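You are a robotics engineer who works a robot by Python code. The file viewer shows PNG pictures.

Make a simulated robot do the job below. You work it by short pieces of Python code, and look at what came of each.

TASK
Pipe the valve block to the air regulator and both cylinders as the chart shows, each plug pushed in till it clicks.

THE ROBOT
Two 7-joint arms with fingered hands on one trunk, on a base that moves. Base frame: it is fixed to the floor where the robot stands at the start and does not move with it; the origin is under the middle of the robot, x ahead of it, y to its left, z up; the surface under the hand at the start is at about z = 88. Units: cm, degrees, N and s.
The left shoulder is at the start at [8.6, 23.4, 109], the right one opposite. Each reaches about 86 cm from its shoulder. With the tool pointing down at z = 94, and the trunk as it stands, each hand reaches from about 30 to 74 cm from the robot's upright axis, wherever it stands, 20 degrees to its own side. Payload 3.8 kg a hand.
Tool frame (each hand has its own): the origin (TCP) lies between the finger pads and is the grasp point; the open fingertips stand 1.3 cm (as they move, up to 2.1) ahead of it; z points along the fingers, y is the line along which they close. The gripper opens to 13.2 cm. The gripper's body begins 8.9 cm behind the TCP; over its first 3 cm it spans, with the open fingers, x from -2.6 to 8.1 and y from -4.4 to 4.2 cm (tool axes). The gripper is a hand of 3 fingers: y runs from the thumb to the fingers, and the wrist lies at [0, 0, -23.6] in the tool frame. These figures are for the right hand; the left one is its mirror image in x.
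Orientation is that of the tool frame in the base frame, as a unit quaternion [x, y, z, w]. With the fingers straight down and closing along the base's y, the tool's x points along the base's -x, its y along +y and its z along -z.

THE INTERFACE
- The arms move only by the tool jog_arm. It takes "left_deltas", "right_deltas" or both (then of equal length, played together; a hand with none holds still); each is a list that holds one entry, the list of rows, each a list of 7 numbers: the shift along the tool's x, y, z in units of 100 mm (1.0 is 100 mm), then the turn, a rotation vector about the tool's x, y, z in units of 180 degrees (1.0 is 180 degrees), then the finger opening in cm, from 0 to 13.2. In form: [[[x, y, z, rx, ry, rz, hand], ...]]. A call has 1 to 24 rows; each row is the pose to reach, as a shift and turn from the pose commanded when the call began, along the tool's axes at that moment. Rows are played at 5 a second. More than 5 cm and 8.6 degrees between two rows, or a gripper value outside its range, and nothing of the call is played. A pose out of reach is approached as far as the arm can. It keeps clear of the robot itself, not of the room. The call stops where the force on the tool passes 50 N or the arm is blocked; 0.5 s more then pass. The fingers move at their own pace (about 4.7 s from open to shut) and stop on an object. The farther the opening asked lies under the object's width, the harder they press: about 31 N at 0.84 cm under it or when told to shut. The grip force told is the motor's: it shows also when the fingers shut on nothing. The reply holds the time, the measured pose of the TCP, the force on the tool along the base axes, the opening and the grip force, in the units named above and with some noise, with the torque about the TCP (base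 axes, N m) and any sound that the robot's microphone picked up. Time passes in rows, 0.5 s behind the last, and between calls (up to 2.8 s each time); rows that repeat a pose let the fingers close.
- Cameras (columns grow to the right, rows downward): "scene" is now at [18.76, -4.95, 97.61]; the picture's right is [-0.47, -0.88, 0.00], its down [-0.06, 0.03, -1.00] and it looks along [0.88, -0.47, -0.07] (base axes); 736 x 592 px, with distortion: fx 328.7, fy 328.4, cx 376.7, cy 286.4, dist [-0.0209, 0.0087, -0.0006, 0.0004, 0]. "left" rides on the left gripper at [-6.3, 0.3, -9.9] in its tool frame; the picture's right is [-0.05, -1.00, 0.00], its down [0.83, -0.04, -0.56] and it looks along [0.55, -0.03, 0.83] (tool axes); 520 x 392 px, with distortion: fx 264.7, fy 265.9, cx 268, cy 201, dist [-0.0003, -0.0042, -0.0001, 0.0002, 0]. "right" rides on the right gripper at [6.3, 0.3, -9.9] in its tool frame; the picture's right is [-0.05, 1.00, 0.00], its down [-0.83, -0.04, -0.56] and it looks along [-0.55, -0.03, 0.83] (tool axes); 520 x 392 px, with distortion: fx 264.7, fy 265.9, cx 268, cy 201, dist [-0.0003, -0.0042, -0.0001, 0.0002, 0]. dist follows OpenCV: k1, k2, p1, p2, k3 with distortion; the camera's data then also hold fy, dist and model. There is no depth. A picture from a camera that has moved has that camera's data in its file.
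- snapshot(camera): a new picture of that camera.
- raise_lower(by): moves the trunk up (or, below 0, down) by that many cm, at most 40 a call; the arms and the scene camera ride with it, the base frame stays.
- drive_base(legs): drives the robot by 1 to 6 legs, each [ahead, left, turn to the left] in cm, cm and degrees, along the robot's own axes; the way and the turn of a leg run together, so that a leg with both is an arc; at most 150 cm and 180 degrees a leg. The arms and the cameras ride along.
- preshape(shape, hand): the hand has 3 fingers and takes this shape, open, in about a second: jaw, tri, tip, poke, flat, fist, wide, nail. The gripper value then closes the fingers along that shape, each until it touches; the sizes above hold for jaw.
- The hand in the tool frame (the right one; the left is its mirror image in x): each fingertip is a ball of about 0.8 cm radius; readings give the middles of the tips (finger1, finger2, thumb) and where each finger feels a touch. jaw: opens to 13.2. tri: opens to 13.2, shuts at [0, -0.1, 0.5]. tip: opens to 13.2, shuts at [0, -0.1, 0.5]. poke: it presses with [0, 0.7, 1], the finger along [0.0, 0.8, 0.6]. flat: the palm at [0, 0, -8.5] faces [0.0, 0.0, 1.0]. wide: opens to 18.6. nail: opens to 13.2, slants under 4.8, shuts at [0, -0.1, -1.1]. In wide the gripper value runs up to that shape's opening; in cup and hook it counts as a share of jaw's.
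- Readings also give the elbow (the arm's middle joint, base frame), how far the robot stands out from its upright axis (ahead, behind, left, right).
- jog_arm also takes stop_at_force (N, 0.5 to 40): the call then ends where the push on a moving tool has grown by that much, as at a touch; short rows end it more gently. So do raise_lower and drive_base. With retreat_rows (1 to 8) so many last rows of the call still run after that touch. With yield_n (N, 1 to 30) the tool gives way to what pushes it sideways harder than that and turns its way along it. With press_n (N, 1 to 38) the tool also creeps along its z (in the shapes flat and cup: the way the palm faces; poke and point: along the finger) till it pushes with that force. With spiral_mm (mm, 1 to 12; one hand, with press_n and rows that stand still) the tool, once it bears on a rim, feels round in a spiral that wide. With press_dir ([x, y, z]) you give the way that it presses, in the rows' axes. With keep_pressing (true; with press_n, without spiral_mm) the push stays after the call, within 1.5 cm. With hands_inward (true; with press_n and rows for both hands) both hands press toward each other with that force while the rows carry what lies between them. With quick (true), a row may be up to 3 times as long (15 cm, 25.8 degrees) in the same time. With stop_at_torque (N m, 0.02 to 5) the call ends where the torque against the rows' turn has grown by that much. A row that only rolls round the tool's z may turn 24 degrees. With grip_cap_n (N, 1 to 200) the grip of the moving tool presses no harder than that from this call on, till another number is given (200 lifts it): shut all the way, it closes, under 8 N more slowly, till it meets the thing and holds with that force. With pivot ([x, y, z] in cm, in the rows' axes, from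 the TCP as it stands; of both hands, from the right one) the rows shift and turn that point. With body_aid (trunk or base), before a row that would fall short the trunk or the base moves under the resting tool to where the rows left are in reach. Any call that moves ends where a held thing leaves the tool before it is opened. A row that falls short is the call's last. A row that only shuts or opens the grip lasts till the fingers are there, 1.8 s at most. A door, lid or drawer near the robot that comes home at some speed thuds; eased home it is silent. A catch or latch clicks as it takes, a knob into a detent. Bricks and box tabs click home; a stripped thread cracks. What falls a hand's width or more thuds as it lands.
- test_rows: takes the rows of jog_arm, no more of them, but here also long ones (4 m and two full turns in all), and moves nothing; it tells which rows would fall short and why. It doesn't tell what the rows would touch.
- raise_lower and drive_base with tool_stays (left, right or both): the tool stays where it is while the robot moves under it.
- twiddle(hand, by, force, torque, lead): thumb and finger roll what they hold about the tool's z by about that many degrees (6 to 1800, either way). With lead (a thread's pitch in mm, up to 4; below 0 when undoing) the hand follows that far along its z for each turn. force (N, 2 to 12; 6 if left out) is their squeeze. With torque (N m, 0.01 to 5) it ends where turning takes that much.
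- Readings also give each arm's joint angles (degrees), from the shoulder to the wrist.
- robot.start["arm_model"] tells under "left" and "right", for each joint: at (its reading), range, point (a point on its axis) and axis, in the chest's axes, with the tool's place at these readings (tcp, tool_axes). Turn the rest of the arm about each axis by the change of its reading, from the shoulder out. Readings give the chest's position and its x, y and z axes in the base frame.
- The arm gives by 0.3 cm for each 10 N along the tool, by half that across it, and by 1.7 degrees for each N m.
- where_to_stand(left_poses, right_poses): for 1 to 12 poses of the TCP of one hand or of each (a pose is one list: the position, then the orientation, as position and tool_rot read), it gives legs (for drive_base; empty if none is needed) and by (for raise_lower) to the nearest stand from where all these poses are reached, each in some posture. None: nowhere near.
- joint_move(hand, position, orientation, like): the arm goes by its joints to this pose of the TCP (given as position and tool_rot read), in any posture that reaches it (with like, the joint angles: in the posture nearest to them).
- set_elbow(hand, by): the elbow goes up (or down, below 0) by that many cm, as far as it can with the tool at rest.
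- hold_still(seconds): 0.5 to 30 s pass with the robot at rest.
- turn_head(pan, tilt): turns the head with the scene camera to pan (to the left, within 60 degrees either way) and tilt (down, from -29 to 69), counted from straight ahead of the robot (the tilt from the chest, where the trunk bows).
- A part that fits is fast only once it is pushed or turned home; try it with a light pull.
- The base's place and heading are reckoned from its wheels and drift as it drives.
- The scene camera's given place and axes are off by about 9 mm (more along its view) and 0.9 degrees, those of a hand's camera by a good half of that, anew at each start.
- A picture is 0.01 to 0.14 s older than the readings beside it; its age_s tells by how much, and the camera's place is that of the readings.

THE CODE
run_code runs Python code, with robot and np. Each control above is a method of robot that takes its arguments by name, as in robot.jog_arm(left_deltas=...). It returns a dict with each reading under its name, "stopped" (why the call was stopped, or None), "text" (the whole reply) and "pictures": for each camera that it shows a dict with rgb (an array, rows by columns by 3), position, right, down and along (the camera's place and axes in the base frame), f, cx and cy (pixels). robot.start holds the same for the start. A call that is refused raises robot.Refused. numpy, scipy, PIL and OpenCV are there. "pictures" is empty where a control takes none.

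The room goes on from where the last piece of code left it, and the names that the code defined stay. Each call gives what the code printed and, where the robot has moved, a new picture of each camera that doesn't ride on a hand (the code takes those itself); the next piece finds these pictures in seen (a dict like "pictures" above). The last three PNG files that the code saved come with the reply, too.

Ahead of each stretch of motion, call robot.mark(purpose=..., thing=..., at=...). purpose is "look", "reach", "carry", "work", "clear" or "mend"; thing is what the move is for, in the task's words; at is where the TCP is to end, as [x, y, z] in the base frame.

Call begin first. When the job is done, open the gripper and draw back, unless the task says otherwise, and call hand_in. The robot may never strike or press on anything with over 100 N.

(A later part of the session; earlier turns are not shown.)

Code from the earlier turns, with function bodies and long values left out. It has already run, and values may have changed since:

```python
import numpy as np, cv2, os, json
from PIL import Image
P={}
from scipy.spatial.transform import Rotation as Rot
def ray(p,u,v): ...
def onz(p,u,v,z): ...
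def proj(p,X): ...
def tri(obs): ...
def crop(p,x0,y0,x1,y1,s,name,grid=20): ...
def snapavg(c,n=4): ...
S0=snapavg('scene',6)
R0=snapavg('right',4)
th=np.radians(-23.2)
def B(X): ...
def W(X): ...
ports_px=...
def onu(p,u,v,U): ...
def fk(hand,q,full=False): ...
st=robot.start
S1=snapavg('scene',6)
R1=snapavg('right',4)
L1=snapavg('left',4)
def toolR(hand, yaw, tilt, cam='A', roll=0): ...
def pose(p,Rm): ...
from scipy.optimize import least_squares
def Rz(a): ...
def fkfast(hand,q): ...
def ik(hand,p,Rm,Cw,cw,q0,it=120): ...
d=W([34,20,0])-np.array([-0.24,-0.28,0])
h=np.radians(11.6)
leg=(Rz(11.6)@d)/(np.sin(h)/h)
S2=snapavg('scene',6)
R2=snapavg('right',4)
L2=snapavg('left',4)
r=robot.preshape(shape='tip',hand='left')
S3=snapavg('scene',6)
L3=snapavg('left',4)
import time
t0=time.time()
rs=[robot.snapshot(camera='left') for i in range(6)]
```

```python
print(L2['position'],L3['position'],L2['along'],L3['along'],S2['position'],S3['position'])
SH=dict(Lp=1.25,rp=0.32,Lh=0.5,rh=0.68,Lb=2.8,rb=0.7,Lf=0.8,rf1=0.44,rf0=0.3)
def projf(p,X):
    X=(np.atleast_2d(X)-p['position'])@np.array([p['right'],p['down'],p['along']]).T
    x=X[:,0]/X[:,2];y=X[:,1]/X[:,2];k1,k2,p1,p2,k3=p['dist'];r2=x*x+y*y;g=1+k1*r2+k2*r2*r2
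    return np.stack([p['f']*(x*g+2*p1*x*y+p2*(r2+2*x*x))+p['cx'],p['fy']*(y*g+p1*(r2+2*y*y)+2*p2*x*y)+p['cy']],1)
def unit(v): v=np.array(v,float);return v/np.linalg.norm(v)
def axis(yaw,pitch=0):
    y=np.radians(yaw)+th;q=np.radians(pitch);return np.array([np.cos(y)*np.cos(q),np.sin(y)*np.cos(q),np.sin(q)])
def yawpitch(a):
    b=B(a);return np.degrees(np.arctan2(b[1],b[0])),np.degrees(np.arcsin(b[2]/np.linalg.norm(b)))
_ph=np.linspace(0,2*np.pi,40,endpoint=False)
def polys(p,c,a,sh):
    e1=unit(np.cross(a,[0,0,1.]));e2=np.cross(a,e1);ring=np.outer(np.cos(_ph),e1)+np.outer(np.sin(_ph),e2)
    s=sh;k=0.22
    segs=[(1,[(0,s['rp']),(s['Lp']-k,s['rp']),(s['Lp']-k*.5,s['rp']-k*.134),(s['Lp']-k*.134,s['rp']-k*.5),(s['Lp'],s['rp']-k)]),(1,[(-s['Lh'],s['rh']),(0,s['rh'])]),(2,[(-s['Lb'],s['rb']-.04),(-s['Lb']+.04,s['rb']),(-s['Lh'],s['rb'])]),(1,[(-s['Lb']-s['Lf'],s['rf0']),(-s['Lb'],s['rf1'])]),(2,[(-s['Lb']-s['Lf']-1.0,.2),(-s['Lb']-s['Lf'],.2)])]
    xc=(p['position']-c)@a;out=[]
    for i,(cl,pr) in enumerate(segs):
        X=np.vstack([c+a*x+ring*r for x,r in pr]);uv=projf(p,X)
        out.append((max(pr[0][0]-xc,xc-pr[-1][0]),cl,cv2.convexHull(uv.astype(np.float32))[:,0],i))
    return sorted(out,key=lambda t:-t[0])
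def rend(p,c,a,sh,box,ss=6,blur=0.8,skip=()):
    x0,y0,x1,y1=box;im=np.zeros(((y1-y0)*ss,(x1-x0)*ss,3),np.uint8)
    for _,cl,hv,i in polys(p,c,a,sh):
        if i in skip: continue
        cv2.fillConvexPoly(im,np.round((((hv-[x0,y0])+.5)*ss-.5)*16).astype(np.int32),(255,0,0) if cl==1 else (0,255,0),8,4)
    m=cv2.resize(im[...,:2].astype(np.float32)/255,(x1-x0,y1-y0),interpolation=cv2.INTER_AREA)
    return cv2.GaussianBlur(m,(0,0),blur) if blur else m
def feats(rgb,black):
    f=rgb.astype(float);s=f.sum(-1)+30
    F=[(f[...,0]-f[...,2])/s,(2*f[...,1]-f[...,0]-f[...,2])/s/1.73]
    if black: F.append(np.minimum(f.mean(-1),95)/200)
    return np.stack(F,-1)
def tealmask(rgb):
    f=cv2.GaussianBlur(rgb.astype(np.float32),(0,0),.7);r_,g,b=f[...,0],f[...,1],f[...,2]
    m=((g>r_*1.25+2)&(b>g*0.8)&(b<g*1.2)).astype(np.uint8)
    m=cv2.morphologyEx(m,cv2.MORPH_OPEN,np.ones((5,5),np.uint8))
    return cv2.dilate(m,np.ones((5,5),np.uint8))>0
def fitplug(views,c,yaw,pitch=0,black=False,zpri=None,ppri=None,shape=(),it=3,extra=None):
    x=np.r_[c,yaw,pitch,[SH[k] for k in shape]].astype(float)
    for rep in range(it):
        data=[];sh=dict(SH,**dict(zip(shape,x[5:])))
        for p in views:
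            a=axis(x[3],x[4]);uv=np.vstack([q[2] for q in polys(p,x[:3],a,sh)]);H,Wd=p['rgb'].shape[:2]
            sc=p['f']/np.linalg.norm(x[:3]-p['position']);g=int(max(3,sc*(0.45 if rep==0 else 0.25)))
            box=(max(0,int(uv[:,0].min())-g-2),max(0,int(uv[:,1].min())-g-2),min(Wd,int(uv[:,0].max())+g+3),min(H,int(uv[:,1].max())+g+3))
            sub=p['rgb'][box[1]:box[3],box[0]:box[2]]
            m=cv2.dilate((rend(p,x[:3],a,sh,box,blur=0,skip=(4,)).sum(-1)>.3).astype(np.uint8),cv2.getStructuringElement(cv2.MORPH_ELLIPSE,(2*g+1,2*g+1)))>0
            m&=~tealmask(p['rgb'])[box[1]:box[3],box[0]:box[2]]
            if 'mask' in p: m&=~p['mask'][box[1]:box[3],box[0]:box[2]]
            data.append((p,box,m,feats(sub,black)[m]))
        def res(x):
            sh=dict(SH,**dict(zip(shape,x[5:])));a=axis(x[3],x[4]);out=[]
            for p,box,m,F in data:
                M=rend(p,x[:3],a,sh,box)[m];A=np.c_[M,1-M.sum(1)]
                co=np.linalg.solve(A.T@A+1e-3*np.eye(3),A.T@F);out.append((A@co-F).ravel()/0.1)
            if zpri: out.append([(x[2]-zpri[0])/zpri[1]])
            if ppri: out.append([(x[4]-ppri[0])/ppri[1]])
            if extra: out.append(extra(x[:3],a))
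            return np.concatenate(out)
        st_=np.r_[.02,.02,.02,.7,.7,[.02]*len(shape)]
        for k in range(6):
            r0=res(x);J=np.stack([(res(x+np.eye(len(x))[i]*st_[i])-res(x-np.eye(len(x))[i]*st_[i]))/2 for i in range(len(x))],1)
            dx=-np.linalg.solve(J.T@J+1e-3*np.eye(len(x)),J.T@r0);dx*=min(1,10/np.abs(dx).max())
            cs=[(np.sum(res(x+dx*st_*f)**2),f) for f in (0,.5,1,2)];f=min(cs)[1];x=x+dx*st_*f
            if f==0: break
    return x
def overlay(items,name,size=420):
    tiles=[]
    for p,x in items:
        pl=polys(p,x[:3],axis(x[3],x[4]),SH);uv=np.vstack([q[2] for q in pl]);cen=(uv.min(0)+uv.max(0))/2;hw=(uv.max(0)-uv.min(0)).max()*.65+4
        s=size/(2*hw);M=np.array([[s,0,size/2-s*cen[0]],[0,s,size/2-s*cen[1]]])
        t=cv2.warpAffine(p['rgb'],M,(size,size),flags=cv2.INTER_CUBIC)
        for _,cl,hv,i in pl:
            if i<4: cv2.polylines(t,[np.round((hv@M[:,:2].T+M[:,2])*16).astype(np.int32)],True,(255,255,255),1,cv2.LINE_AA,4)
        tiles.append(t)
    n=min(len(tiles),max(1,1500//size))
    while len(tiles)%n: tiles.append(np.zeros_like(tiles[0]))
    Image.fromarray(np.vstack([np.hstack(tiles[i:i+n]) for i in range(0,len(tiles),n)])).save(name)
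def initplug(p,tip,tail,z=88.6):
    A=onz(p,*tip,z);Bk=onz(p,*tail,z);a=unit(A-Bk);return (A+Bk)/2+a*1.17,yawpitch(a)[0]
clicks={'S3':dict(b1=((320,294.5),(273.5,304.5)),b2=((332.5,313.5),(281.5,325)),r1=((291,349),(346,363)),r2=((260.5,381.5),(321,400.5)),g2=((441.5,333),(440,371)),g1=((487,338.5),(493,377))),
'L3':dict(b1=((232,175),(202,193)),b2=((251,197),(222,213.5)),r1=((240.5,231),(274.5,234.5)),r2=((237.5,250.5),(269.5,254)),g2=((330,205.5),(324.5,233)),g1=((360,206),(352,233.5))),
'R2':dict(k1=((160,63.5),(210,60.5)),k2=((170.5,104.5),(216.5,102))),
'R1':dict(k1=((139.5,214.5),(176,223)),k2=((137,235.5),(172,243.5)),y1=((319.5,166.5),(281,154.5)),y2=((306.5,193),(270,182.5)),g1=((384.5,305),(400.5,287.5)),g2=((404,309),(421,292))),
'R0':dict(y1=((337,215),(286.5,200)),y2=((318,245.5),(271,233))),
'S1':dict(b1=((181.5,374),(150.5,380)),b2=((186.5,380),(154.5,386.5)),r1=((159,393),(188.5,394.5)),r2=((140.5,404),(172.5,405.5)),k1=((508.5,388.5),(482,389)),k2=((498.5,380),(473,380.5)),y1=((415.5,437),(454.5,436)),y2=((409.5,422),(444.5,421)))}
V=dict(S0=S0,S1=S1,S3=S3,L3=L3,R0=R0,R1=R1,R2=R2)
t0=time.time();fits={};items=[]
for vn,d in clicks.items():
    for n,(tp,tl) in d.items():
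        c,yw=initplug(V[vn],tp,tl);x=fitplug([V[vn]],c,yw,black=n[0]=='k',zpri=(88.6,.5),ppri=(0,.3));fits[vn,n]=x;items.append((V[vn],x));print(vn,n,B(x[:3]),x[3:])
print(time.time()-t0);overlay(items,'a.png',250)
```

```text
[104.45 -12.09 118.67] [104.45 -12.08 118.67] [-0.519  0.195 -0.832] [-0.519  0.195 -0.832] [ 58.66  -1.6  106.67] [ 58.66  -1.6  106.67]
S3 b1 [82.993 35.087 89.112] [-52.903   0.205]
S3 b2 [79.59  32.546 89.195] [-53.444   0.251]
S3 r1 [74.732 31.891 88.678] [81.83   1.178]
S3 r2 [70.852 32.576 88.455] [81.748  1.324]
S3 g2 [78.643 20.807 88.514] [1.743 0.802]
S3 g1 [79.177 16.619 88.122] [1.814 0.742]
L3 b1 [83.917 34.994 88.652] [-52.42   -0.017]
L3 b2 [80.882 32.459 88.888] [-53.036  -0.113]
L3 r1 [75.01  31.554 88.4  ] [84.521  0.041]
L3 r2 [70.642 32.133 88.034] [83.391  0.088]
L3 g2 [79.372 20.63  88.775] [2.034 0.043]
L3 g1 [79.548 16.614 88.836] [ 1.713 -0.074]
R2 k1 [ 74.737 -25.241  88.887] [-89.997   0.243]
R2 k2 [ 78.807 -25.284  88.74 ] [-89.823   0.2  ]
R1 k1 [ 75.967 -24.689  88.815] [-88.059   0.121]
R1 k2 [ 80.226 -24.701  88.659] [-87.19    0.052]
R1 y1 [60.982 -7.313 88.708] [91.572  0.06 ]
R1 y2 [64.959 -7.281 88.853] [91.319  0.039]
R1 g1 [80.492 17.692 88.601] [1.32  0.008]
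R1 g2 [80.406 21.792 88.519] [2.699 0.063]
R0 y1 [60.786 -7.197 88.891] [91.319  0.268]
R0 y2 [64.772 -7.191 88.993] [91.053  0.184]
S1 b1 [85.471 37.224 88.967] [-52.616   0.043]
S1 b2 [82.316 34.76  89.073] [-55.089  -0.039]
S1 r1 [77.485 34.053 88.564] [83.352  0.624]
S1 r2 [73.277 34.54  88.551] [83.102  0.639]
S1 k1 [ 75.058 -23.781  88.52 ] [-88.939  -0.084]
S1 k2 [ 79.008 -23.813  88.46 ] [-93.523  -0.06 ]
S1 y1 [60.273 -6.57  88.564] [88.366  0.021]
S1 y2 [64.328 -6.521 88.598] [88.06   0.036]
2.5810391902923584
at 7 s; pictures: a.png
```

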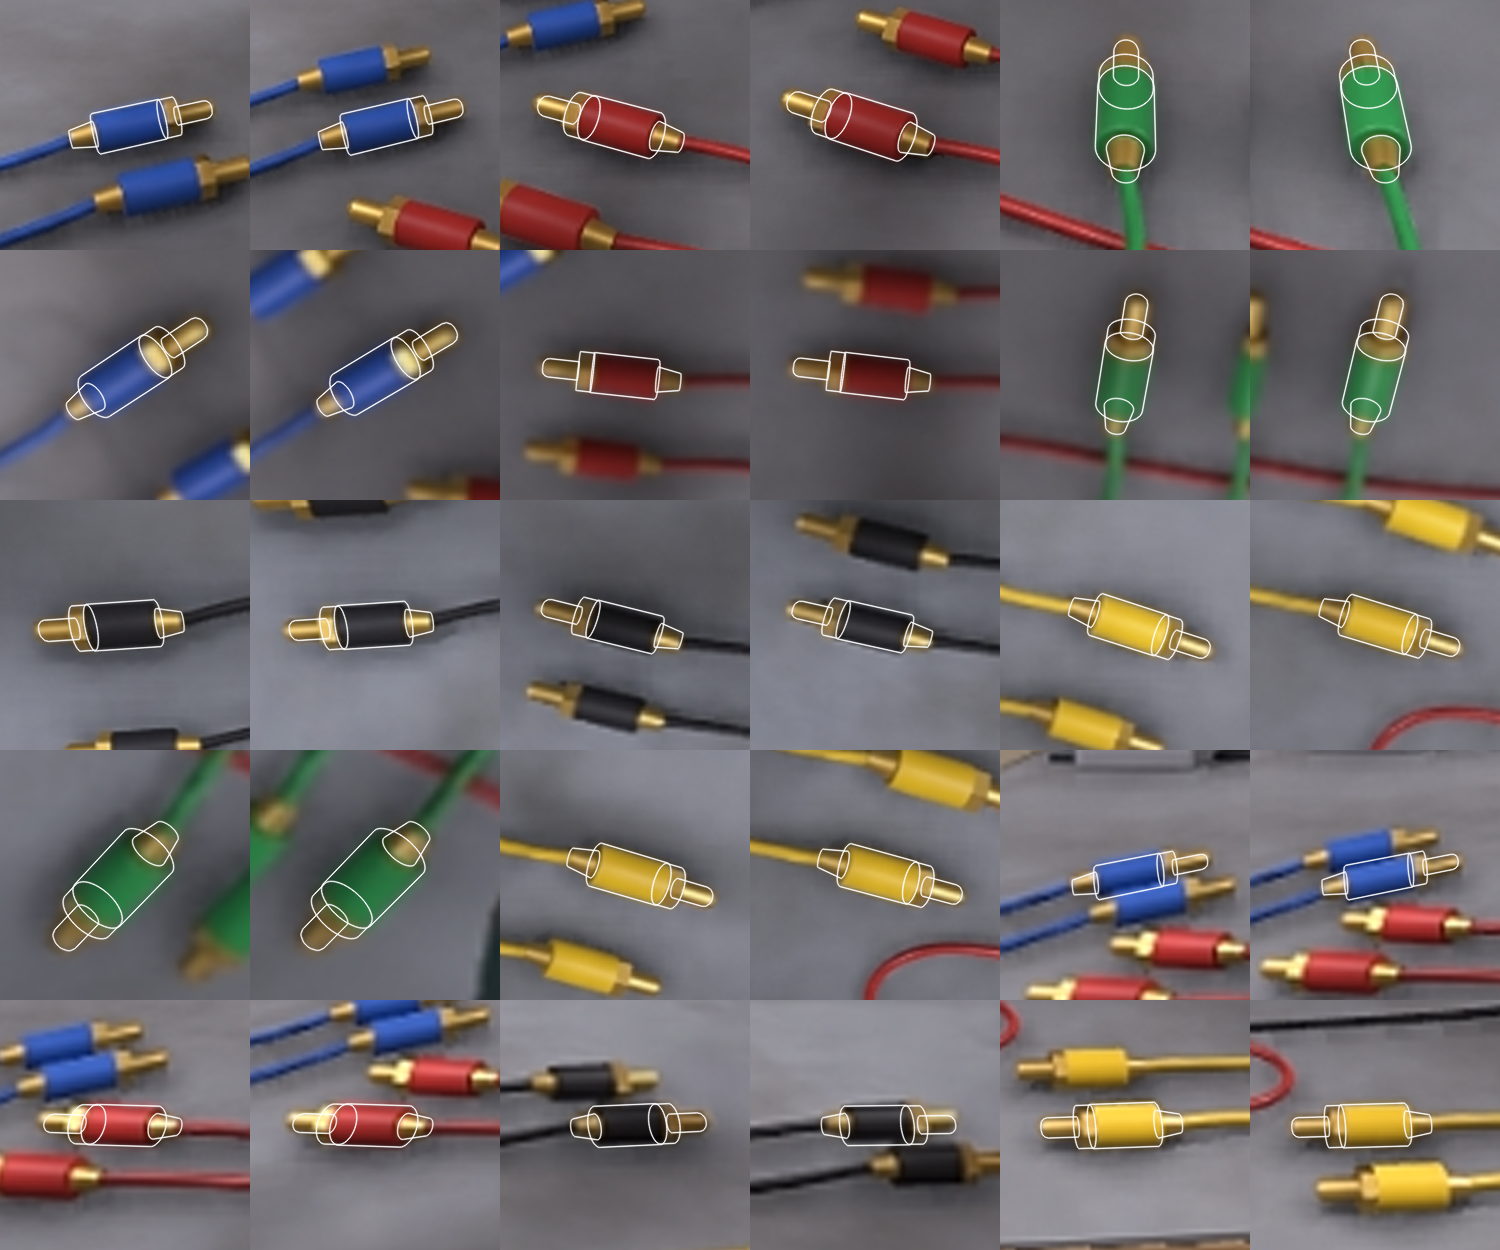

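```python
def portc(p,u,v,rad):
    g=p['rgb'].astype(float).mean(-1)
    for i in range(3):
        x0,y0=int(round(u))-rad,int(round(v))-rad;s=g[y0:y0+2*rad+1,x0:x0+2*rad+1];yy,xx=np.mgrid[y0:y0+2*rad+1,x0:x0+2*rad+1]
        rr=np.hypot(xx-u,yy-v);bg=np.median(s[(rr>rad-1.5)&(rr<=rad)]);lo=s[rr<rad*.6].min()
        w=np.clip(((bg-s)/(bg-lo)-.2)/.6,0,1)*(rr<=rad);u,v=(w*xx).sum()/w.sum(),(w*yy).sum()/w.sum()
    return u,v,np.sqrt(w.sum()/np.pi)
def ballfit(p,Cc,zdir,amax=85,rad=0.8,side=None):
    f=p['rgb'].astype(np.float32);T=(f[...,1]-f[...,0])/(f.sum(-1)+30)
    d=Cc-p['position'];D=np.linalg.norm(d);d=d/D;pts=None
    for rep in range(3):
        e1=unit(zdir-d*(zdir@d));e2=np.cross(d,e1);E=[]
        for an in np.radians(np.linspace(*(side or (-amax,amax)),31)):
            rr=np.linspace(.2,1.6,80);o=e1*np.cos(an)+e2*np.sin(an);uv=projf(p,p['position']+d*D+np.outer(rr,o)).astype(np.float32)
            t=cv2.remap(T,uv[None,:,0],uv[None,:,1],cv2.INTER_LINEAR)[0];hi=t[:20].max();lo=t.min()
            if hi-lo<.08: continue
            k=np.where((t<(hi+lo)/2)&(np.arange(80)>t[:20].argmax()))[0]
            if len(k): k=k[0];q=rr[k-1]+(rr[k]-rr[k-1])*(t[k-1]-(hi+lo)/2)/(t[k-1]-t[k]);E.append([q*np.cos(an),q*np.sin(an)])
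        E=np.array(E);s=least_squares(lambda x:np.r_[np.linalg.norm(E-x[:2],axis=1)-x[2],(x[2]-rad)*.3],[0,0,rad],loss='soft_l1',f_scale=.01)
        pts=projf(p,p['position']+d*D+E@np.array([e1,e2]));d=unit(d*D+s.x[0]*e1+s.x[1]*e2)
    return projf(p,p['position']+d*D)[0],s.x[2],np.median(np.abs(s.fun)),pts
# given camera frames in the tool
def camT(hand):
    s=1 if hand=='right' else -1
    M=np.array([[-0.0516,0.9987*s,0],[-0.8302*s,-0.0431,-0.5557],[-0.555*s,-0.0284,0.8314]]);U_,_,Vt=np.linalg.svd(M);return U_@Vt
CT={h:camT(h) for h in ['left','right']};CP={'left':np.array([-6.25,.33,-9.94]),'right':np.array([6.25,.33,-9.94])}
def camR(p): 
    U_,_,Vt=np.linalg.svd(np.array([p['right'],p['down'],p['along']]));return U_@Vt
def toolpose(p,hand):
    Rt=camR(p).T@CT[hand];return p['position']-Rt@CP[hand],Rt
for p,h in [(P['left'],'left'),(L1,'left'),(L3,'left'),(R0,'right'),(R1,'right'),(R2,'right')]:
    t,Rt=toolpose(p,h);print(h,t,Rot.from_matrix(Rt).as_quat())
FT={h:np.array(st[h+'_fingertips']) for h in ['left','right']}
OBS=[];TIPS=[];dbg={}
for vn,h,src,idx in [('L3','left',L3,[0,1,2]),('R2','right',R2,[0,1,2]),('S3','left',L3,[1,2]),('S0','right',R0,[0,2]),('S1','right',R1,[0,2]),('S0','left',P['left'],[2]),('S1','left',L1,[2])]:
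    t,Rt=toolpose(src,h)
    for i in idx:
        X=t+Rt@FT[h][i]
        try: uv,rad,e,pts=ballfit(V[vn],X,Rt[:,2])
        except Exception as ex: print(vn,h,i,'fail');continue
        print(vn,h,i,projf(V[vn],X)[0],uv,round(rad,3),round(e,3));TIPS.append((vn,X,uv));dbg.setdefault(vn,[]).append((uv,pts))
tiles=[]
for vn in dbg:
    for uv,pts in dbg[vn]:
        hw=np.abs(pts-uv).max()*1.8;s=100/hw;M=np.array([[s,0,100-s*uv[0]],[0,s,100-s*uv[1]]]);t=cv2.warpAffine(V[vn]['rgb'],M,(200,200),flags=cv2.INTER_CUBIC)
        for q in np.vstack([pts,uv])@M[:,:2].T+M[:,2]: cv2.circle(t,(int(q[0]),int(q[1])),1,(255,255,0),-1)
        tiles.append(t)
while len(tiles)%7: tiles.append(tiles[0]*0)
Image.fromarray(np.vstack([np.hstack(tiles[i:i+7]) for i in range(0,len(tiles),7)])).save('a.png')
pp={'S0':(ports_px,4),'S1':({'AIR':(163.3,334.2),'CO':(215.4,334.2),'CS':(248.6,334.2),'1':(294.6,334.2),'2':(311.6,334.2),'P':(328.4,334.2),'3':(345,334.2),'4':(361.6,334.2),'DO':(418.4,334),'DS':(481,333.7)},4),
'S3':({'AIR':(284.5,211),'CO':(362,218),'CS':(416,222),'1':(498,229),'2':(531,231.5),'P':(564.5,234),'3':(599,237),'4':(635,240)},6),
'R1':({'DO':(181,348),'4':(255,361),'3':(275,365),'P':(294,368),'2':(312.5,372),'1':(330,375),'CS':(376,383)},5),'R2':({'DS':(164,266.5),'DO':(280,262),'4':(384,258),'3':(414,256.5)},6)}
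for vn,(d,rad) in pp.items():
    for k,(u,v) in d.items():
        u,v,rr=portc(V[vn],u,v,rad);OBS.append((vn,k,np.array([u,v]),.2))
        if vn in('S3','R2'):print(vn,k,round(u,2),round(v,2),round(rr,2))
for (vn,n),x in fits.items(): OBS.append((vn,n,projf(V[vn],x[:3]-1.4*axis(x[3],x[4]))[0],.4))
```

```text
left [60.665 10.564 98.677] [-0.  1.  0.  0.]
left [ 60.691  10.582 108.225] [ 0.     1.    -0.001 -0.002]
left [ 98.601  -9.895 108.721] [ 0.204  0.979 -0.     0.001]
right [ 44.695 -35.227  98.813] [-0.  1.  0.  0.]
right [ 44.987 -35.308 108.472] [-0.001  1.    -0.    -0.001]
right [ 65.628 -45.555 108.816] [0.204 0.979 0.    0.001]
L3 left 0 [ 96.472 156.386] [ 91.776 153.546] 0.752 0.007
L3 left 1 [111.268 203.451] [109.264 200.146] 0.675 0.006
L3 left 2 [428.396 195.88 ] [439.146 195.759] 0.862 0.009
R2 right 0 [439.848 155.799] [445.484 151.701] 0.715 0.004
R2 right 1 [422.994 202.611] [428.645 199.531] 0.727 0.01
R2 right 2 [105.717 196.312] [ 98.229 193.237] 0.856 0.006
S3 left 1 [309.674  95.986] [312.034  85.585] 1.235 0.056
S3 left 2 [448.64   94.956] [453.184  89.528] 0.834 0.008
S0 right 0 [461.668 255.371] [465.935 259.47 ] 0.505 0.034
S0 right 2 [545.79  256.003] [549.565 257.501] 0.986 0.027
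S1 right 0 [469.501 293.73 ] [473.383 299.077] 0.485 0.028
S1 right 2 [553.126 286.334] [557.701 289.407] 0.856 0.013
S0 left 2 [110.34  256.232] [101.315 251.207] 0.793 0.028
S1 left 2 [109.313 294.622] [ 99.871 291.098] 0.733 0.015
S3 AIR 284.21 211.53 2.62
S3 CO 361.64 217.54 2.86
S3 CS 415.94 221.84 2.97
S3 1 498.28 228.46 3.19
S3 2 530.86 231.18 3.22
S3 P 564.5 233.85 3.32
S3 3 599.17 236.63 3.39
S3 4 635.02 239.62 3.49
R2 DS 163.62 266.27 2.5
R2 DO 279.97 261.66 2.51
R2 4 384.07 257.66 2.57
R2 3 414.17 256.47 2.54
at 7 s; pictures: a.png
```

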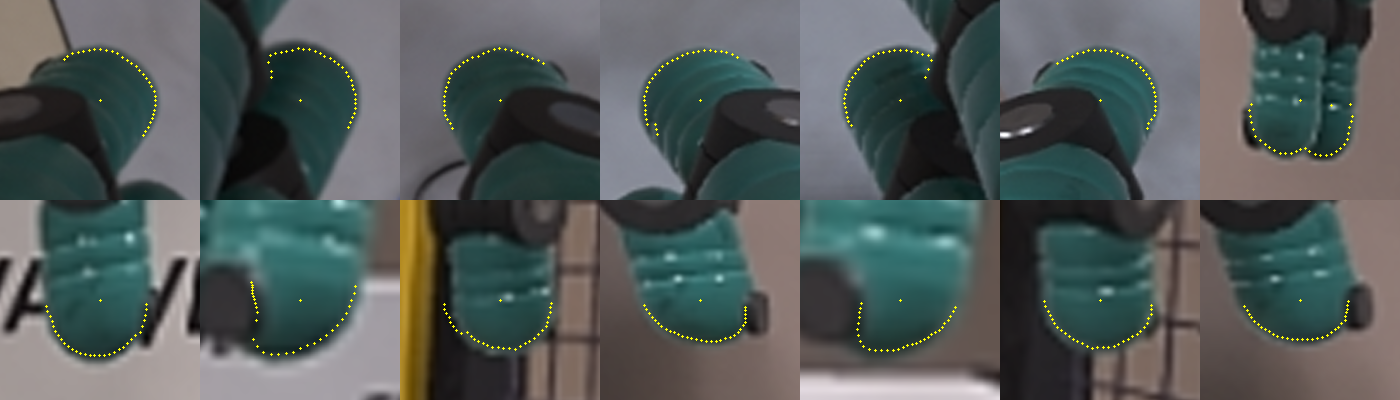

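```python
TIPS=[t for i,t in enumerate(TIPS) if i not in (6,8,10)]
CAM={'S':'scene','L':'left','R':'right'}
CAL={c:np.zeros(7) for c in CAM.values()}
def corr(p,cam,cal=None):
    e=CAL[cam] if cal is None else cal;Rm=camR(p);q=dict(p)
    q['position']=p['position']+Rm.T@e[:3];R2_=cv2.Rodrigues(np.radians(e[3:6]))[0]@Rm
    q['right'],q['down'],q['along']=R2_;q['f']=p['f']*(1+e[6]/100);q['fy']=p['fy']*(1+e[6]/100);return q
STAND={v:(0 if v in('S0','S1','R0','R1') else 1) for v in V};CUR=1
PORTS=list(ports_px);PT={};TZ=[88.6];EXTRA=[]
def bundle(verbose=True):
    names=sorted({o[1] for o in OBS});stands=sorted(set(STAND.values())-{CUR})
    for n in names:
        if n not in PT:
            o=[o for o in OBS if o[1]==n][-1];pc=corr(V[o[0]],CAM[o[0][0]]);PT[n]=W(onu(pc,*o[2],100.5)) if n in PORTS else onz(pc,*o[2],88.6)
    x0=np.r_[CAL['scene'],CAL['left'],CAL['right'],88.6,92.8,100.5,0,np.zeros(3*len(stands)),np.concatenate([PT[n] for n in names])];k0=25+3*len(stands)
    byv={}
    for vn,n,uv,s in OBS: byv.setdefault(vn,[]).append((names.index(n),uv,s))
    byv={k:(np.array([a[0] for a in v]),np.array([a[1] for a in v]),np.array([a[2] for a in v])) for k,v in byv.items()}
    ip=[i for i,n in enumerate(names) if n in PORTS];il=[i for i,n in enumerate(names) if n not in PORTS and not n.startswith('f')]
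    def res(x,show=False):
        cal=dict(scene=x[:7],left=x[7:14],right=x[14:21]);X=x[k0:].reshape(-1,3);out=[]
        pc={vn:corr(V[vn],0,cal[CAM[vn[0]]]) for vn in set(byv)|{t[0] for t in TIPS}}
        for vn,(ii,uv,s) in byv.items():
            Y=X[ii]
            if STAND[vn]!=CUR: o=x[25+3*stands.index(STAND[vn]):][:3];Y=(Y-[80,-20,0])@Rz(o[2]).T+[80+o[0],-20+o[1],0]
            e=projf(pc[vn],Y)-uv;out.append((e/s[:,None]).ravel())
            if show: print(vn,'rms',np.sqrt((e**2).mean()).round(2),'max',np.abs(e).max().round(2),names[ii[np.abs(e).max(1).argmax()]],end=' | ')
        for vn,Y,uv in TIPS:
            e=projf(pc[vn],Y)[0]-uv;out.append(e/(.8 if vn[0]=='S' else .8))
            if show: print('tip',vn,e.round(1),end=' ')
        for c in cal: out.append(cal[c]/(np.array([.6,.6,.9,.7,.7,.7,.4])*(1 if c=='scene' else np.r_[[.6]*6,1])))
        Bp=B(X[ip]);out+=[(X[il,2]-x[21])/.02,(X[ip,2]-x[22])/.02,(Bp[:,0]-x[23]-np.radians(x[24])*(Bp[:,1]-10))/.03]
        for f in EXTRA: out.append(np.atleast_1d(f(x,dict(zip(names,X)))))
        return np.concatenate(out)
    s=least_squares(res,x0,loss='soft_l1',f_scale=1.5);x=s.x
    for i,c in enumerate(['scene','left','right']): CAL[c]=x[7*i:7*i+7]
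    PT.update(zip(names,x[k0:].reshape(-1,3)));TZ[:]=x[21:25]
    if verbose:
        res(x,True);sd=np.sqrt(np.diag(np.linalg.inv(s.jac.T@s.jac)));print()
        for i,c in enumerate(CAL): print(c,CAL[c],sd[7*i:7*i+7])
        print('plug z, port z, face u, face yaw',x[21:25],sd[21:25],'odo',x[25:k0])
        print({n:B(PT[n]).round(2).tolist() for n in names})
bundle()
```

```text
S0 rms 0.07 max 0.21 DS | S1 rms 0.18 max 0.68 b2 | S3 rms 0.05 max 0.12 4 | R1 rms 0.21 max 0.78 y1 | R2 rms 0.11 max 0.19 3 | L3 rms 0.09 max 0.17 b2 | R0 rms 0.45 max 0.68 y1 | tip L3 [ 0.9 -0.9] tip L3 [-0.9  2. ] tip L3 [-0.2 -0.3] tip R2 [1.  0.5] tip R2 [-0.7  1.5] tip R2 [-0.1 -0.4] tip S3 [0.5 0.5] tip S0 [0.7 1.2] tip S1 [-0.6  0.7] tip S0 [-0.1  0.3] tip S1 [-0.4  0.1] 
scene [ 0.271 -0.491  1.074  0.641  0.216  1.066 -0.057] [0.074 0.052 0.09  0.052 0.087 0.025 0.19 ]
left [-0.212 -0.001  0.506  0.184 -0.166  0.223 -0.011] [0.054 0.047 0.058 0.155 0.138 0.148 0.349]
right [-0.081  0.147  0.511 -0.184 -0.456  0.257 -0.294] [0.039 0.03  0.054 0.073 0.099 0.063 0.282]
plug z, port z, face u, face yaw [88.676 93.052 99.206 -0.145] [0.05  0.048 0.068 0.087] odo [1.031 0.504 0.261]
{'1': [99.19, 14.78, 93.05], '2': [99.2, 10.78, 93.05], '3': [99.23, 2.76, 93.06], '4': [99.24, -1.25, 93.06], 'AIR': [99.12, 44.8, 93.05], 'CO': [99.15, 33.1, 93.05], 'CS': [99.17, 25.5, 93.05], 'DO': [99.27, -15.29, 93.05], 'DS': [99.31, -31.34, 93.05], 'P': [99.21, 6.76, 93.05], 'b1': [82.87, 36.13, 88.67], 'b2': [79.74, 33.67, 88.68], 'g1': [77.96, 16.73, 88.68], 'g2': [77.81, 20.72, 88.67], 'k1': [75.06, -23.75, 88.68], 'k2': [79.07, -23.72, 88.67], 'r1': [75.04, 30.22, 88.68], 'r2': [71.07, 30.74, 88.68], 'y1': [60.16, -9.27, 88.68], 'y2': [64.18, -9.2, 88.68]}
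at 7 s; pictures: none, as the robot has not moved
```

```python
from scipy.spatial.transform import Slerp
from scipy.interpolate import CubicSpline, PchipInterpolator
TABLE=88.0;UP=np.array([0,0,1.]);LAST=[r];LOG=[]
def graspT(hand,sf=0.82,alpha=10):
    # tool pose in the plug frame (origin shoulder, x ahead, y left, z up)
    sg=1 if hand=='right' else -1
    Rm=Rz(23.2)@toolR(hand,0,alpha,'A');roll=np.arcsin(1.18*np.sin(np.radians(alpha))/3.1)*sg
    Rm=Rot.from_rotvec([roll,0,0]).as_matrix()@Rm
    rear=Rm@np.array([1.19*sg,1.5,.5]);front=Rm@np.array([-1.19*sg,1.5,.5]);thb=Rm@np.array([0,-1.6,.4]);mid=Rm@np.array([0,0,.5])
    t=np.array([-sf-front[0],-mid[1],0.1-rear[2]]);return t,Rm
def frame(a,roll=0):
    y=unit(np.cross(UP,a));return Rot.from_rotvec(a*np.radians(roll)).as_matrix()@np.array([a,y,np.cross(a,y)]).T
def cur(hand):
    p=robot.snapshot(camera=hand)['pictures'][hand];return toolpose(p,hand)
def path(t0,R0_,pts,R1_,n=None,rot=(0,1),vmax=4.0,wmax=7.8):
    Q=np.vstack([t0]+list(pts));d=np.r_[0,np.cumsum(np.linalg.norm(np.diff(Q,axis=0),axis=1)+1e-4)];d/=d[-1]
    sp=PchipInterpolator(d,B(Q));rv=Rot.from_matrix(R1_@R0_.T).as_rotvec()
    for m in range(n or 2,80):
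        k=np.arange(m+1)/m;vel=np.minimum(1,np.minimum(k[:-1]+.5/m,1-k[:-1]-.5/m)/.2+.15);s=np.r_[0,np.cumsum(vel)];s/=s[-1]
        X=W(sp(s));w=np.clip((s-rot[0])/(rot[1]-rot[0]),0,1)
        if np.linalg.norm(np.diff(X,axis=0),axis=1).max()<=vmax and np.degrees(np.linalg.norm(rv))*np.diff(w).max()<=wmax: break
    return [(X[i],Rot.from_rotvec(rv*w[i]).as_matrix()@R0_) for i in range(1,m+1)]
def rows(t0,R0_,ps,grip):
    g=grip if np.ndim(grip) else [grip]*len(ps)
    return [[float(v) for v in np.r_[R0_.T@(t-t0)/10,Rot.from_matrix(R0_.T@Rm).as_rotvec()/np.pi,gi]] for (t,Rm),gi in zip(ps,g)]
def brief(r,hand):
    skip=('left_','right_','trunk','robot x','stands','chest','head')
    print(' | '.join(l for l in r['text'].split('\n') if (l.startswith(hand) and not any(k in l for k in('shape','tool_rot','position'))) or not l.startswith(skip)))
def jog(hand,rw,show=True,**kw):
    r=robot.jog_arm(**{hand+'_deltas':[rw]},**kw);LAST[0]=r;t,Rm=cur(hand);LOG.append((hand,t,Rm,r))
    if show: brief(r,hand);print('tcp(bench)',B(t))
    return r
def play(hand,t0,R0_,ps,grip,**kw):
    g=list(grip) if np.ndim(grip) else [grip]*len(ps);n=int(np.ceil(len(ps)/24));sz=int(np.ceil(len(ps)/n))
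    for i in range(0,len(ps),sz):
        r=jog(hand,rows(t0,R0_,ps[i:i+sz],g[i:i+sz]),show=i+sz>=len(ps),**kw);t0,R0_=ps[min(i+sz,len(ps))-1]
        if r['stopped']: print('STOPPED',r['stopped']);break
    return r
def test(hand,t0,R0_,ps):
    idx=np.unique(np.linspace(0,len(ps)-1,min(24,len(ps))).round().astype(int))
    return robot.test_rows(**{hand+'_deltas':[rows(t0,R0_,[ps[i] for i in idx],2.3)]})['text']
def toolfor(c,a,G,roll=0):
    F=frame(a,roll);return c+F@G[0],F@G[1]
Sc=corr(S3,'scene');Lc=corr(L3,'left');PL={}
for n in ['b1','b2','r1','r2','g1','g2']:
    yw=fits['L3',n][3];x=fitplug([Sc,Lc],PT[n]+1.4*axis(yw),yw,ppri=(0,.3),shape=('Lp','rp','Lh','Lb','rb','Lf'));PL[n]=x[:5];print(n,B(x[:3]),x[3:])
G=graspT('left');tg,Rg=toolfor(PL['b1'][:3],axis(PL['b1'][3]),G);t0,R0_=cur('left')
ps=path(t0,R0_,[tg+UP*4],Rg,n=22);print(len(ps),B(tg),Rot.from_matrix(Rg@R0_.T).as_rotvec(degrees=True))
ti,Ri=toolfor(PT['CS'],axis(0),G,-10);ps2=path(tg,Rg,[ti],Ri,n=6);ti1,Ri1=toolfor(PT['1'],axis(0),G,-22);ps3=path(ti,Ri,[ti1],Ri1,n=6)
print(B(-Ri1[:,2]))
print(test('left',t0,R0_,ps+ps2+ps3))
Cw=np.array(r['chest axes']).T;cw=np.array(r['chest position'])
for nm,(t,Rm) in dict(g=(tg,Rg),CS=(ti,Ri),one=(ti1,Ri1)).items(): print(nm,ik('left',t,Rm,Cw,cw,[90,40,-70,60,-90,90,100]))
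```

```text
b1 [83.765 35.003 88.69 ] [-51.543   0.353   1.297   0.395   0.543   2.816   0.671   0.863]
b2 [80.617 32.526 88.691] [-52.06    0.413   1.282   0.386   0.554   2.847   0.678   0.843]
r1 [75.21  31.579 88.704] [82.875  0.707  1.353  0.356  0.473  2.76   0.656  0.826]
r2 [71.244 32.101 88.699] [82.477  0.519  1.368  0.347  0.465  2.773  0.657  0.794]
g1 [79.277 16.78  88.685] [ 2.538 -0.178  1.353  0.348  0.431  2.697  0.654  0.82 ]
g2 [79.075 20.778 88.682] [2.458 0.212 1.426 0.382 0.371 2.668 0.648 0.826]
22 [82.498 36.651 89.388] [ -4.654  12.593 128.656]
[-0.174  0.428  0.887]
left hand would fall short: row 20, 21, 22, 23, 24 (row 20: joint 7 at its end (1 is at the shoulder); short by 0.6 cm and 49.0 degrees; another posture of the arm reaches the last pose; with body_aid the robot looks for a place from which the rows are in reach)
left fingertips at the last pose, as now bent (base frame): [[91.5, -30.3, 96.3], [93.7, -31.1, 96.7], [97.9, -18.3, 90.1]]
g (array([ 79.638,  59.212, -77.065,  96.819, -88.866,  68.787,  92.548]), np.float64(3.552713678800501e-15), array([ 61.887,  62.937, 118.421]))
CS (array([ 90.646,  31.793, -76.551,  52.953, -84.183,  68.83 , 129.794]), np.float64(3.098457231678326e-14), array([ 68.243,  47.822, 118.701]))
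one (array([ 89.675,  20.786, -70.77 ,  43.207, -81.21 ,  62.753, 128.574]), np.float64(2.929642751054232e-14), array([ 68.404,  42.069, 116.579]))
at 7 s; pictures: scene
```

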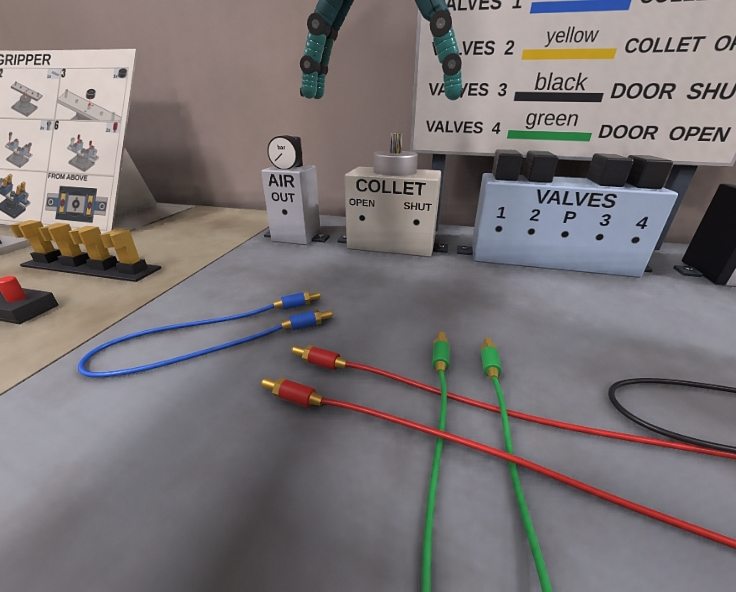

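```python
def rows(t0,R0_,ps,grip):
    g=grip if np.ndim(grip) else [grip]*len(ps);out=[];pv=np.zeros(3)
    for (t,Rm),gi in zip(ps,g):
        v=Rot.from_matrix(R0_.T@Rm).as_rotvec()/np.pi
        if np.linalg.norm(v)>.3:
            v2=v-2*unit(v)
            if np.linalg.norm(v2-pv)<np.linalg.norm(v-pv): v=v2
        pv=v;out.append([float(q) for q in np.r_[R0_.T@(t-t0)/10,v,gi]])
    return out
SH.update(Lp=1.33,rp=.35,Lb=2.78,rb=.68,Lf=.82)
tx=test('left',t0,R0_,ps+ps2+ps3);print(tx)
if 'fall short' not in tx:
    robot.mark(purpose="reach",thing="blue hose's first plug",at=tg.tolist())
    r=play('left',t0,R0_,ps,2.3)
    print(B(tg+UP*4),Rot.from_matrix(Rg@LOG[-1][2].T).as_rotvec(degrees=True))
    L4=snapavg('left',4);S4=snapavg('scene',4)
    crop(L4,0,0,520,392,2,'a.png',0);overlay([(corr(L4,'left'),PL['b1']),(corr(S4,'scene'),PL['b1'])],'b.png')
```

```text
every row is in reach
left fingertips at the last pose, as now bent (base frame): [[91.5, -30.3, 96.3], [93.7, -31.1, 96.7], [97.9, -18.3, 90.1]]
time: 12.8 | left_wrist_force: [0.5, 0.4, -0.4] | left_moment: [0.01, 0.0, -0.03] | left_finger_gap: 2.23 | left_grasp_force: 0.1 | left_fingertips: [[-1.23, 1.92, 0.52], [1.2, 1.83, 0.48], [0.04, -2.05, 0.46]] | left_joint angles: [79.1, 60.1, -69.5, 98.1, -88.5, 75.9, 92.9] | left_elbow: [81.43, 33.82, 118.81] | left joints allow a turn about the tool's z of: [260.0, -80.0]
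tcp(bench) [82.474 36.694 93.355]
[82.498 36.651 93.388] [0.004 0.342 0.139]
at 13 s; pictures: scene, a.png, b.png
```

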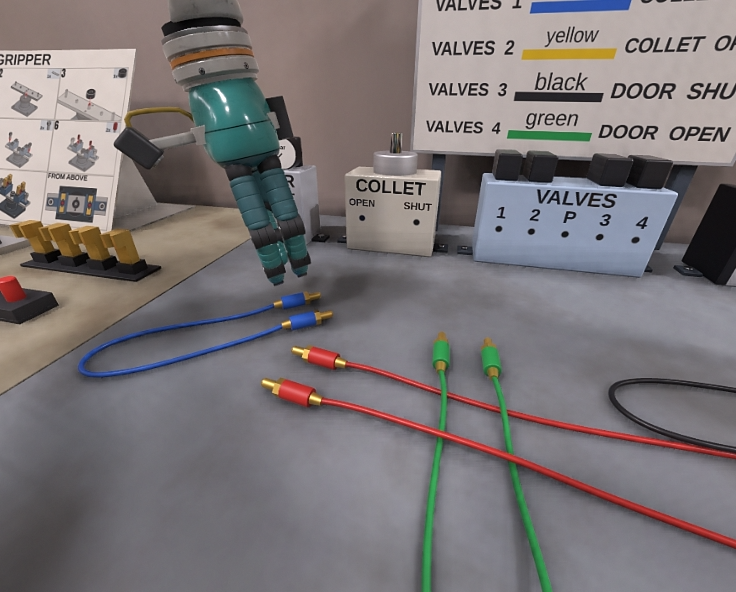

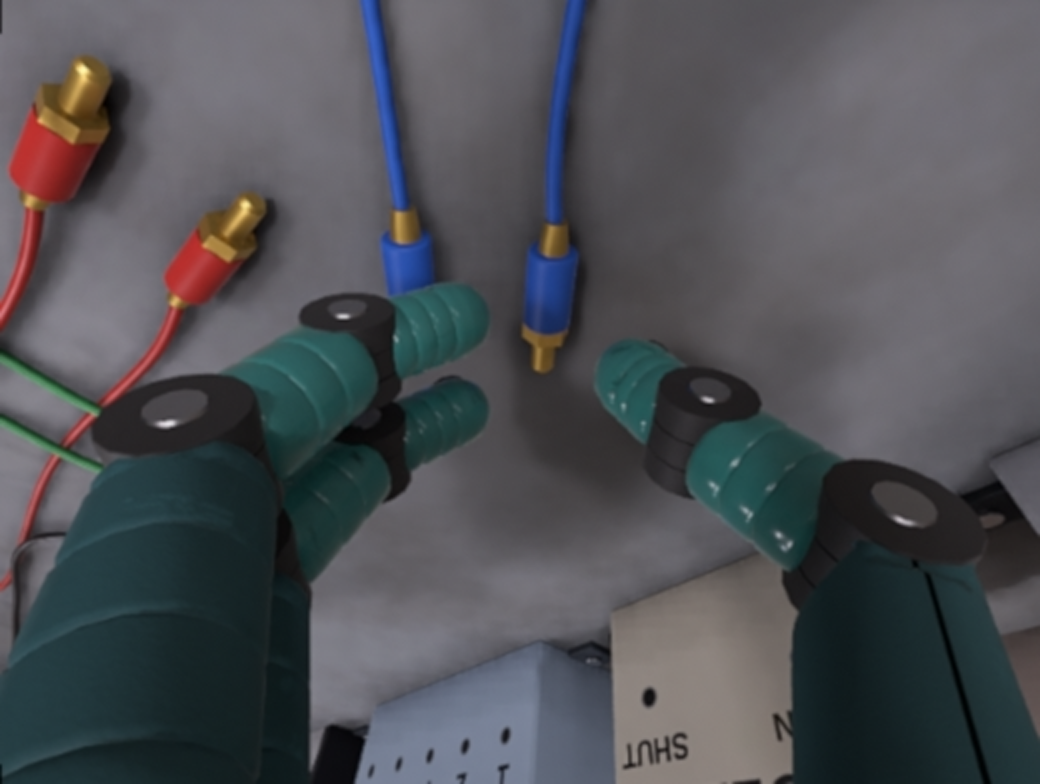

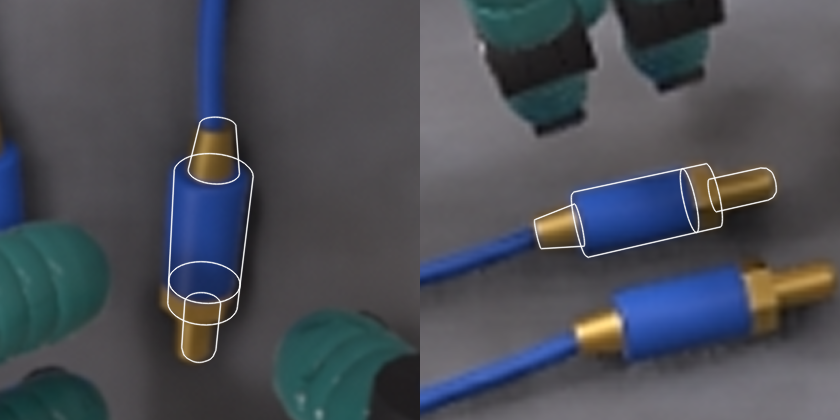

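```python
def addview(vn,p,ports=(),plugs=(),tips=None,stand=None):
    V[vn]=p;STAND[vn]=CUR if stand is None else stand;cam=CAM[vn[0]];pc=corr(p,cam)
    OBS[:]=[o for o in OBS if o[0]!=vn];TIPS[:]=[t for t in TIPS if t[0]!=vn]
    for k in ports:
        u,v=projf(pc,PT[k])[0];dep=(PT[k]-pc['position'])@pc['along'];rad=int(.42*pc['f']/dep*1.25+3)
        uu,vv,rr=portc(p,u,v,rad);OBS.append((vn,k,np.array([uu,vv]),.25));print(vn,k,'d',round(uu-u,1),round(vv-v,1),'r',round(rr,1),end='; ')
    for n in plugs:
        x=fitplug([pc],PL[n][:3],PL[n][3],black=n[0]=='k',zpri=(88.69,.05),ppri=(0,.2));uv=projf(pc,x[:3]-1.4*axis(x[3],x[4]))[0]
        OBS.append((vn,n,uv,.5));print(vn,n,B(x[:3]),x[3:],end='; ')
    if tips is not None:
        t,Rt=toolpose(p,cam)
        for i,(f,rad,side) in tips.items():
            X=t+Rt@np.array(f);zd=Rt@np.array([0,-np.sign(f[1])*.7,.7]);uv,rr,e,_=ballfit(pc,X,zd,rad=rad,side=side);TIPS.append((vn,X,uv));print('tip',i,(uv-projf(pc,X)[0]).round(1),round(rr,2),round(e,3),end='; ')
    print()
ft=r['left_fingertips']
addview('L4',L4,['CS','1','2','P'],['b1','r1','r2'],{0:(ft[0],.78,None),2:(ft[2],.88,None)})
bundle()
Lc=corr(L4,'left');Sc=corr(S4,'scene')
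for n in ['r1','r2','b1']:
    x=fitplug([Sc,Lc,corr(L3,'left')],PL[n][:3],PL[n][3],ppri=(0,.3),shape=('Lp','rp','Lh','Lb','rb','Lf','rh'));print(n,B(x[:3]),x[3:]);PL[n]=x[:5]
crop(L4,0,20,150,170,7,'a.png',10);overlay([(Lc,PL['b1']),(Lc,PL['r2']),(Sc,PL['b1'])],'b.png')
```

```text
L4 CS d -0.5 -0.4 r 3.9; L4 1 d -0.3 0.0 r 2.7; L4 2 d -0.2 0.1 r 2.4; L4 P d -0.2 0.3 r 2.2; L4 b1 [83.682 34.926 88.643] [-51.992   0.378]; L4 r1 [75.194 31.347 88.468] [82.616 -0.074]; L4 r2 [71.19  31.868 88.445] [82.436  0.094]; tip 0 [-0.8  0.4] 0.69 0.005; tip 2 [-2.  -1.4] 0.84 0.012; 
S0 rms 0.06 max 0.19 DS | S1 rms 0.18 max 0.68 b2 | S3 rms 0.07 max 0.21 b1 | R1 rms 0.2 max 0.71 y1 | R2 rms 0.11 max 0.18 3 | L3 rms 0.13 max 0.32 b1 | R0 rms 0.5 max 0.77 y1 | L4 rms 0.09 max 0.22 b1 | tip L3 [ 0.8 -0.8] tip L3 [-1.1  1.8] tip L3 [-2.  -0.8] tip R2 [1.1 0.5] tip R2 [-0.6  1.6] tip R2 [-0.1 -0.3] tip S3 [0.2 0.4] tip S0 [0.6 1.2] tip S1 [-0.7  0.7] tip S0 [-0.3  0.3] tip S1 [-0.6  0.1] tip L4 [-0.1 -0.5] tip L4 [0.7 1. ] 
scene [ 0.309 -0.494  1.081  0.65   0.236  1.065 -0.05 ] [0.061 0.039 0.087 0.041 0.081 0.024 0.188]
left [-0.163  0.029  0.419  0.118 -0.143  0.151  0.201] [0.037 0.03  0.062 0.075 0.086 0.089 0.306]
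right [-0.084  0.146  0.511 -0.191 -0.458  0.262 -0.262] [0.039 0.03  0.053 0.067 0.094 0.06  0.254]
plug z, port z, face u, face yaw [88.673 93.046 99.199 -0.149] [0.033 0.037 0.046 0.075] odo [1.013 0.513 0.264]
{'1': [99.19, 14.77, 93.04], '2': [99.2, 10.76, 93.04], '3': [99.22, 2.75, 93.05], '4': [99.23, -1.26, 93.05], 'AIR': [99.11, 44.77, 93.04], 'CO': [99.14, 33.08, 93.05], 'CS': [99.16, 25.48, 93.04], 'DO': [99.26, -15.29, 93.05], 'DS': [99.3, -31.33, 93.05], 'P': [99.21, 6.75, 93.05], 'b1': [82.85, 36.08, 88.67], 'b2': [79.75, 33.64, 88.68], 'g1': [77.96, 16.7, 88.68], 'g2': [77.81, 20.7, 88.67], 'k1': [75.06, -23.75, 88.67], 'k2': [79.07, -23.72, 88.67], 'r1': [75.06, 30.19, 88.67], 'r2': [71.1, 30.72, 88.67], 'y1': [60.18, -9.28, 88.68], 'y2': [64.19, -9.21, 88.68]}
r1 [75.233 31.568 88.698] [82.766  0.611  1.315  0.351  0.488  2.768  0.658  0.891  0.657]
r2 [71.281 32.069 88.674] [82.454  0.45   1.32   0.348  0.46   2.737  0.664  0.854  0.665]
b1 [83.778 34.885 88.697] [-52.085   0.331   1.25    0.395   0.636   2.918   0.677   0.792   0.66 ]
at 13 s; pictures: a.png, b.png
```

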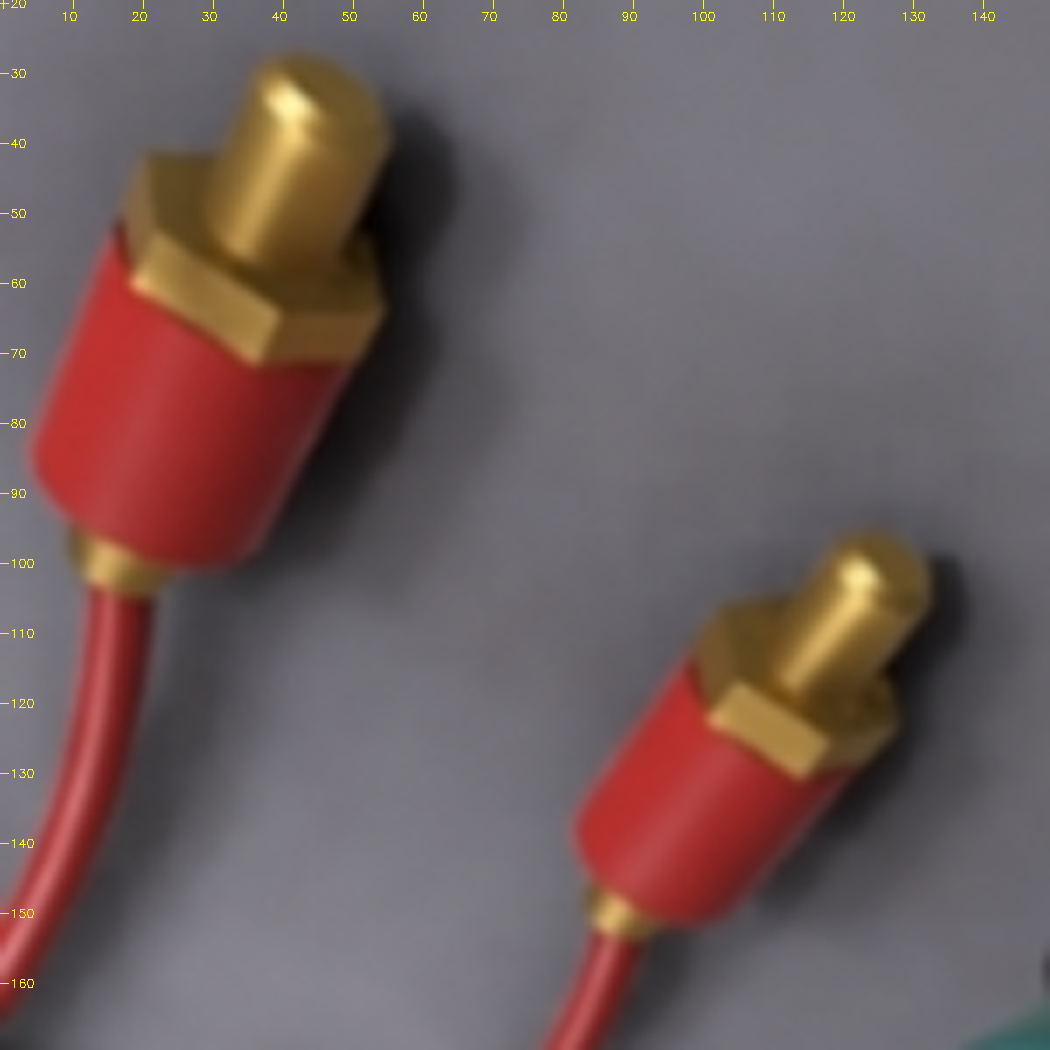

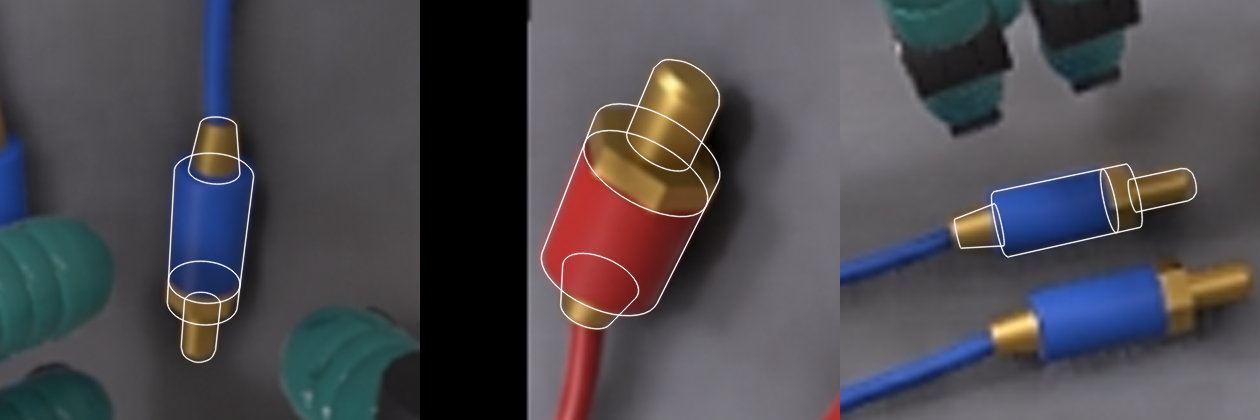

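```python
SH.update(Lp=1.3,rp=.34,Lh=.5,Lb=2.8,rb=.66,rh=.67,Lf=.82)
x=fitplug([Sc,Lc],PL['b1'][:3],PL['b1'][3],ppri=(0,.2),zpri=(88.67,.02));PL['b1']=x;print(B(x[:3]),x[3:])
c=x[:3].copy();c[2]=88.69
tg,Rg=toolfor(c,axis(x[3]),G);t0,R0_=cur('left');ps=path(t0,R0_,[tg],Rg,n=7,rot=(0,.5));ps+=[ps[-1]]*2
r=play('left',t0,R0_,ps,2.3,stop_at_force=6);print(B(tg))
L5=snapavg('left',2);S5=snapavg('scene',2);crop(L5,170,90,370,260,5,'a.png');crop(S5,240,250,360,350,8,'b.png')
```

```text
[83.701 34.975 88.711] [-52.112   0.293]
time: 15.0 | left_wrist_force: [-0.6, 0.3, 3.5] | left_mean force: [0.69, 0.77, 4.33] | left_moment: [0.05, -0.09, 0.04] | left_finger_gap: 2.29 | left_grasp_force: 0.1 | left_fingertips: [[-1.23, 1.92, 0.52], [1.2, 1.83, 0.48], [0.04, -2.05, 0.46]] | left_touch: [-, -, [-0.45, -2.18, 1.43]] | left_joint angles: [75.6, 58.3, -70.8, 96.8, -91.3, 72.5, 92.2] | left_elbow: [81.11, 34.07, 116.6] | left joints allow a turn about the tool's z of: [260.0, -80.0]
tcp(bench) [82.376 36.578 89.585]
[82.45  36.636 89.388]
at 15 s; pictures: scene, a.png, b.png
```

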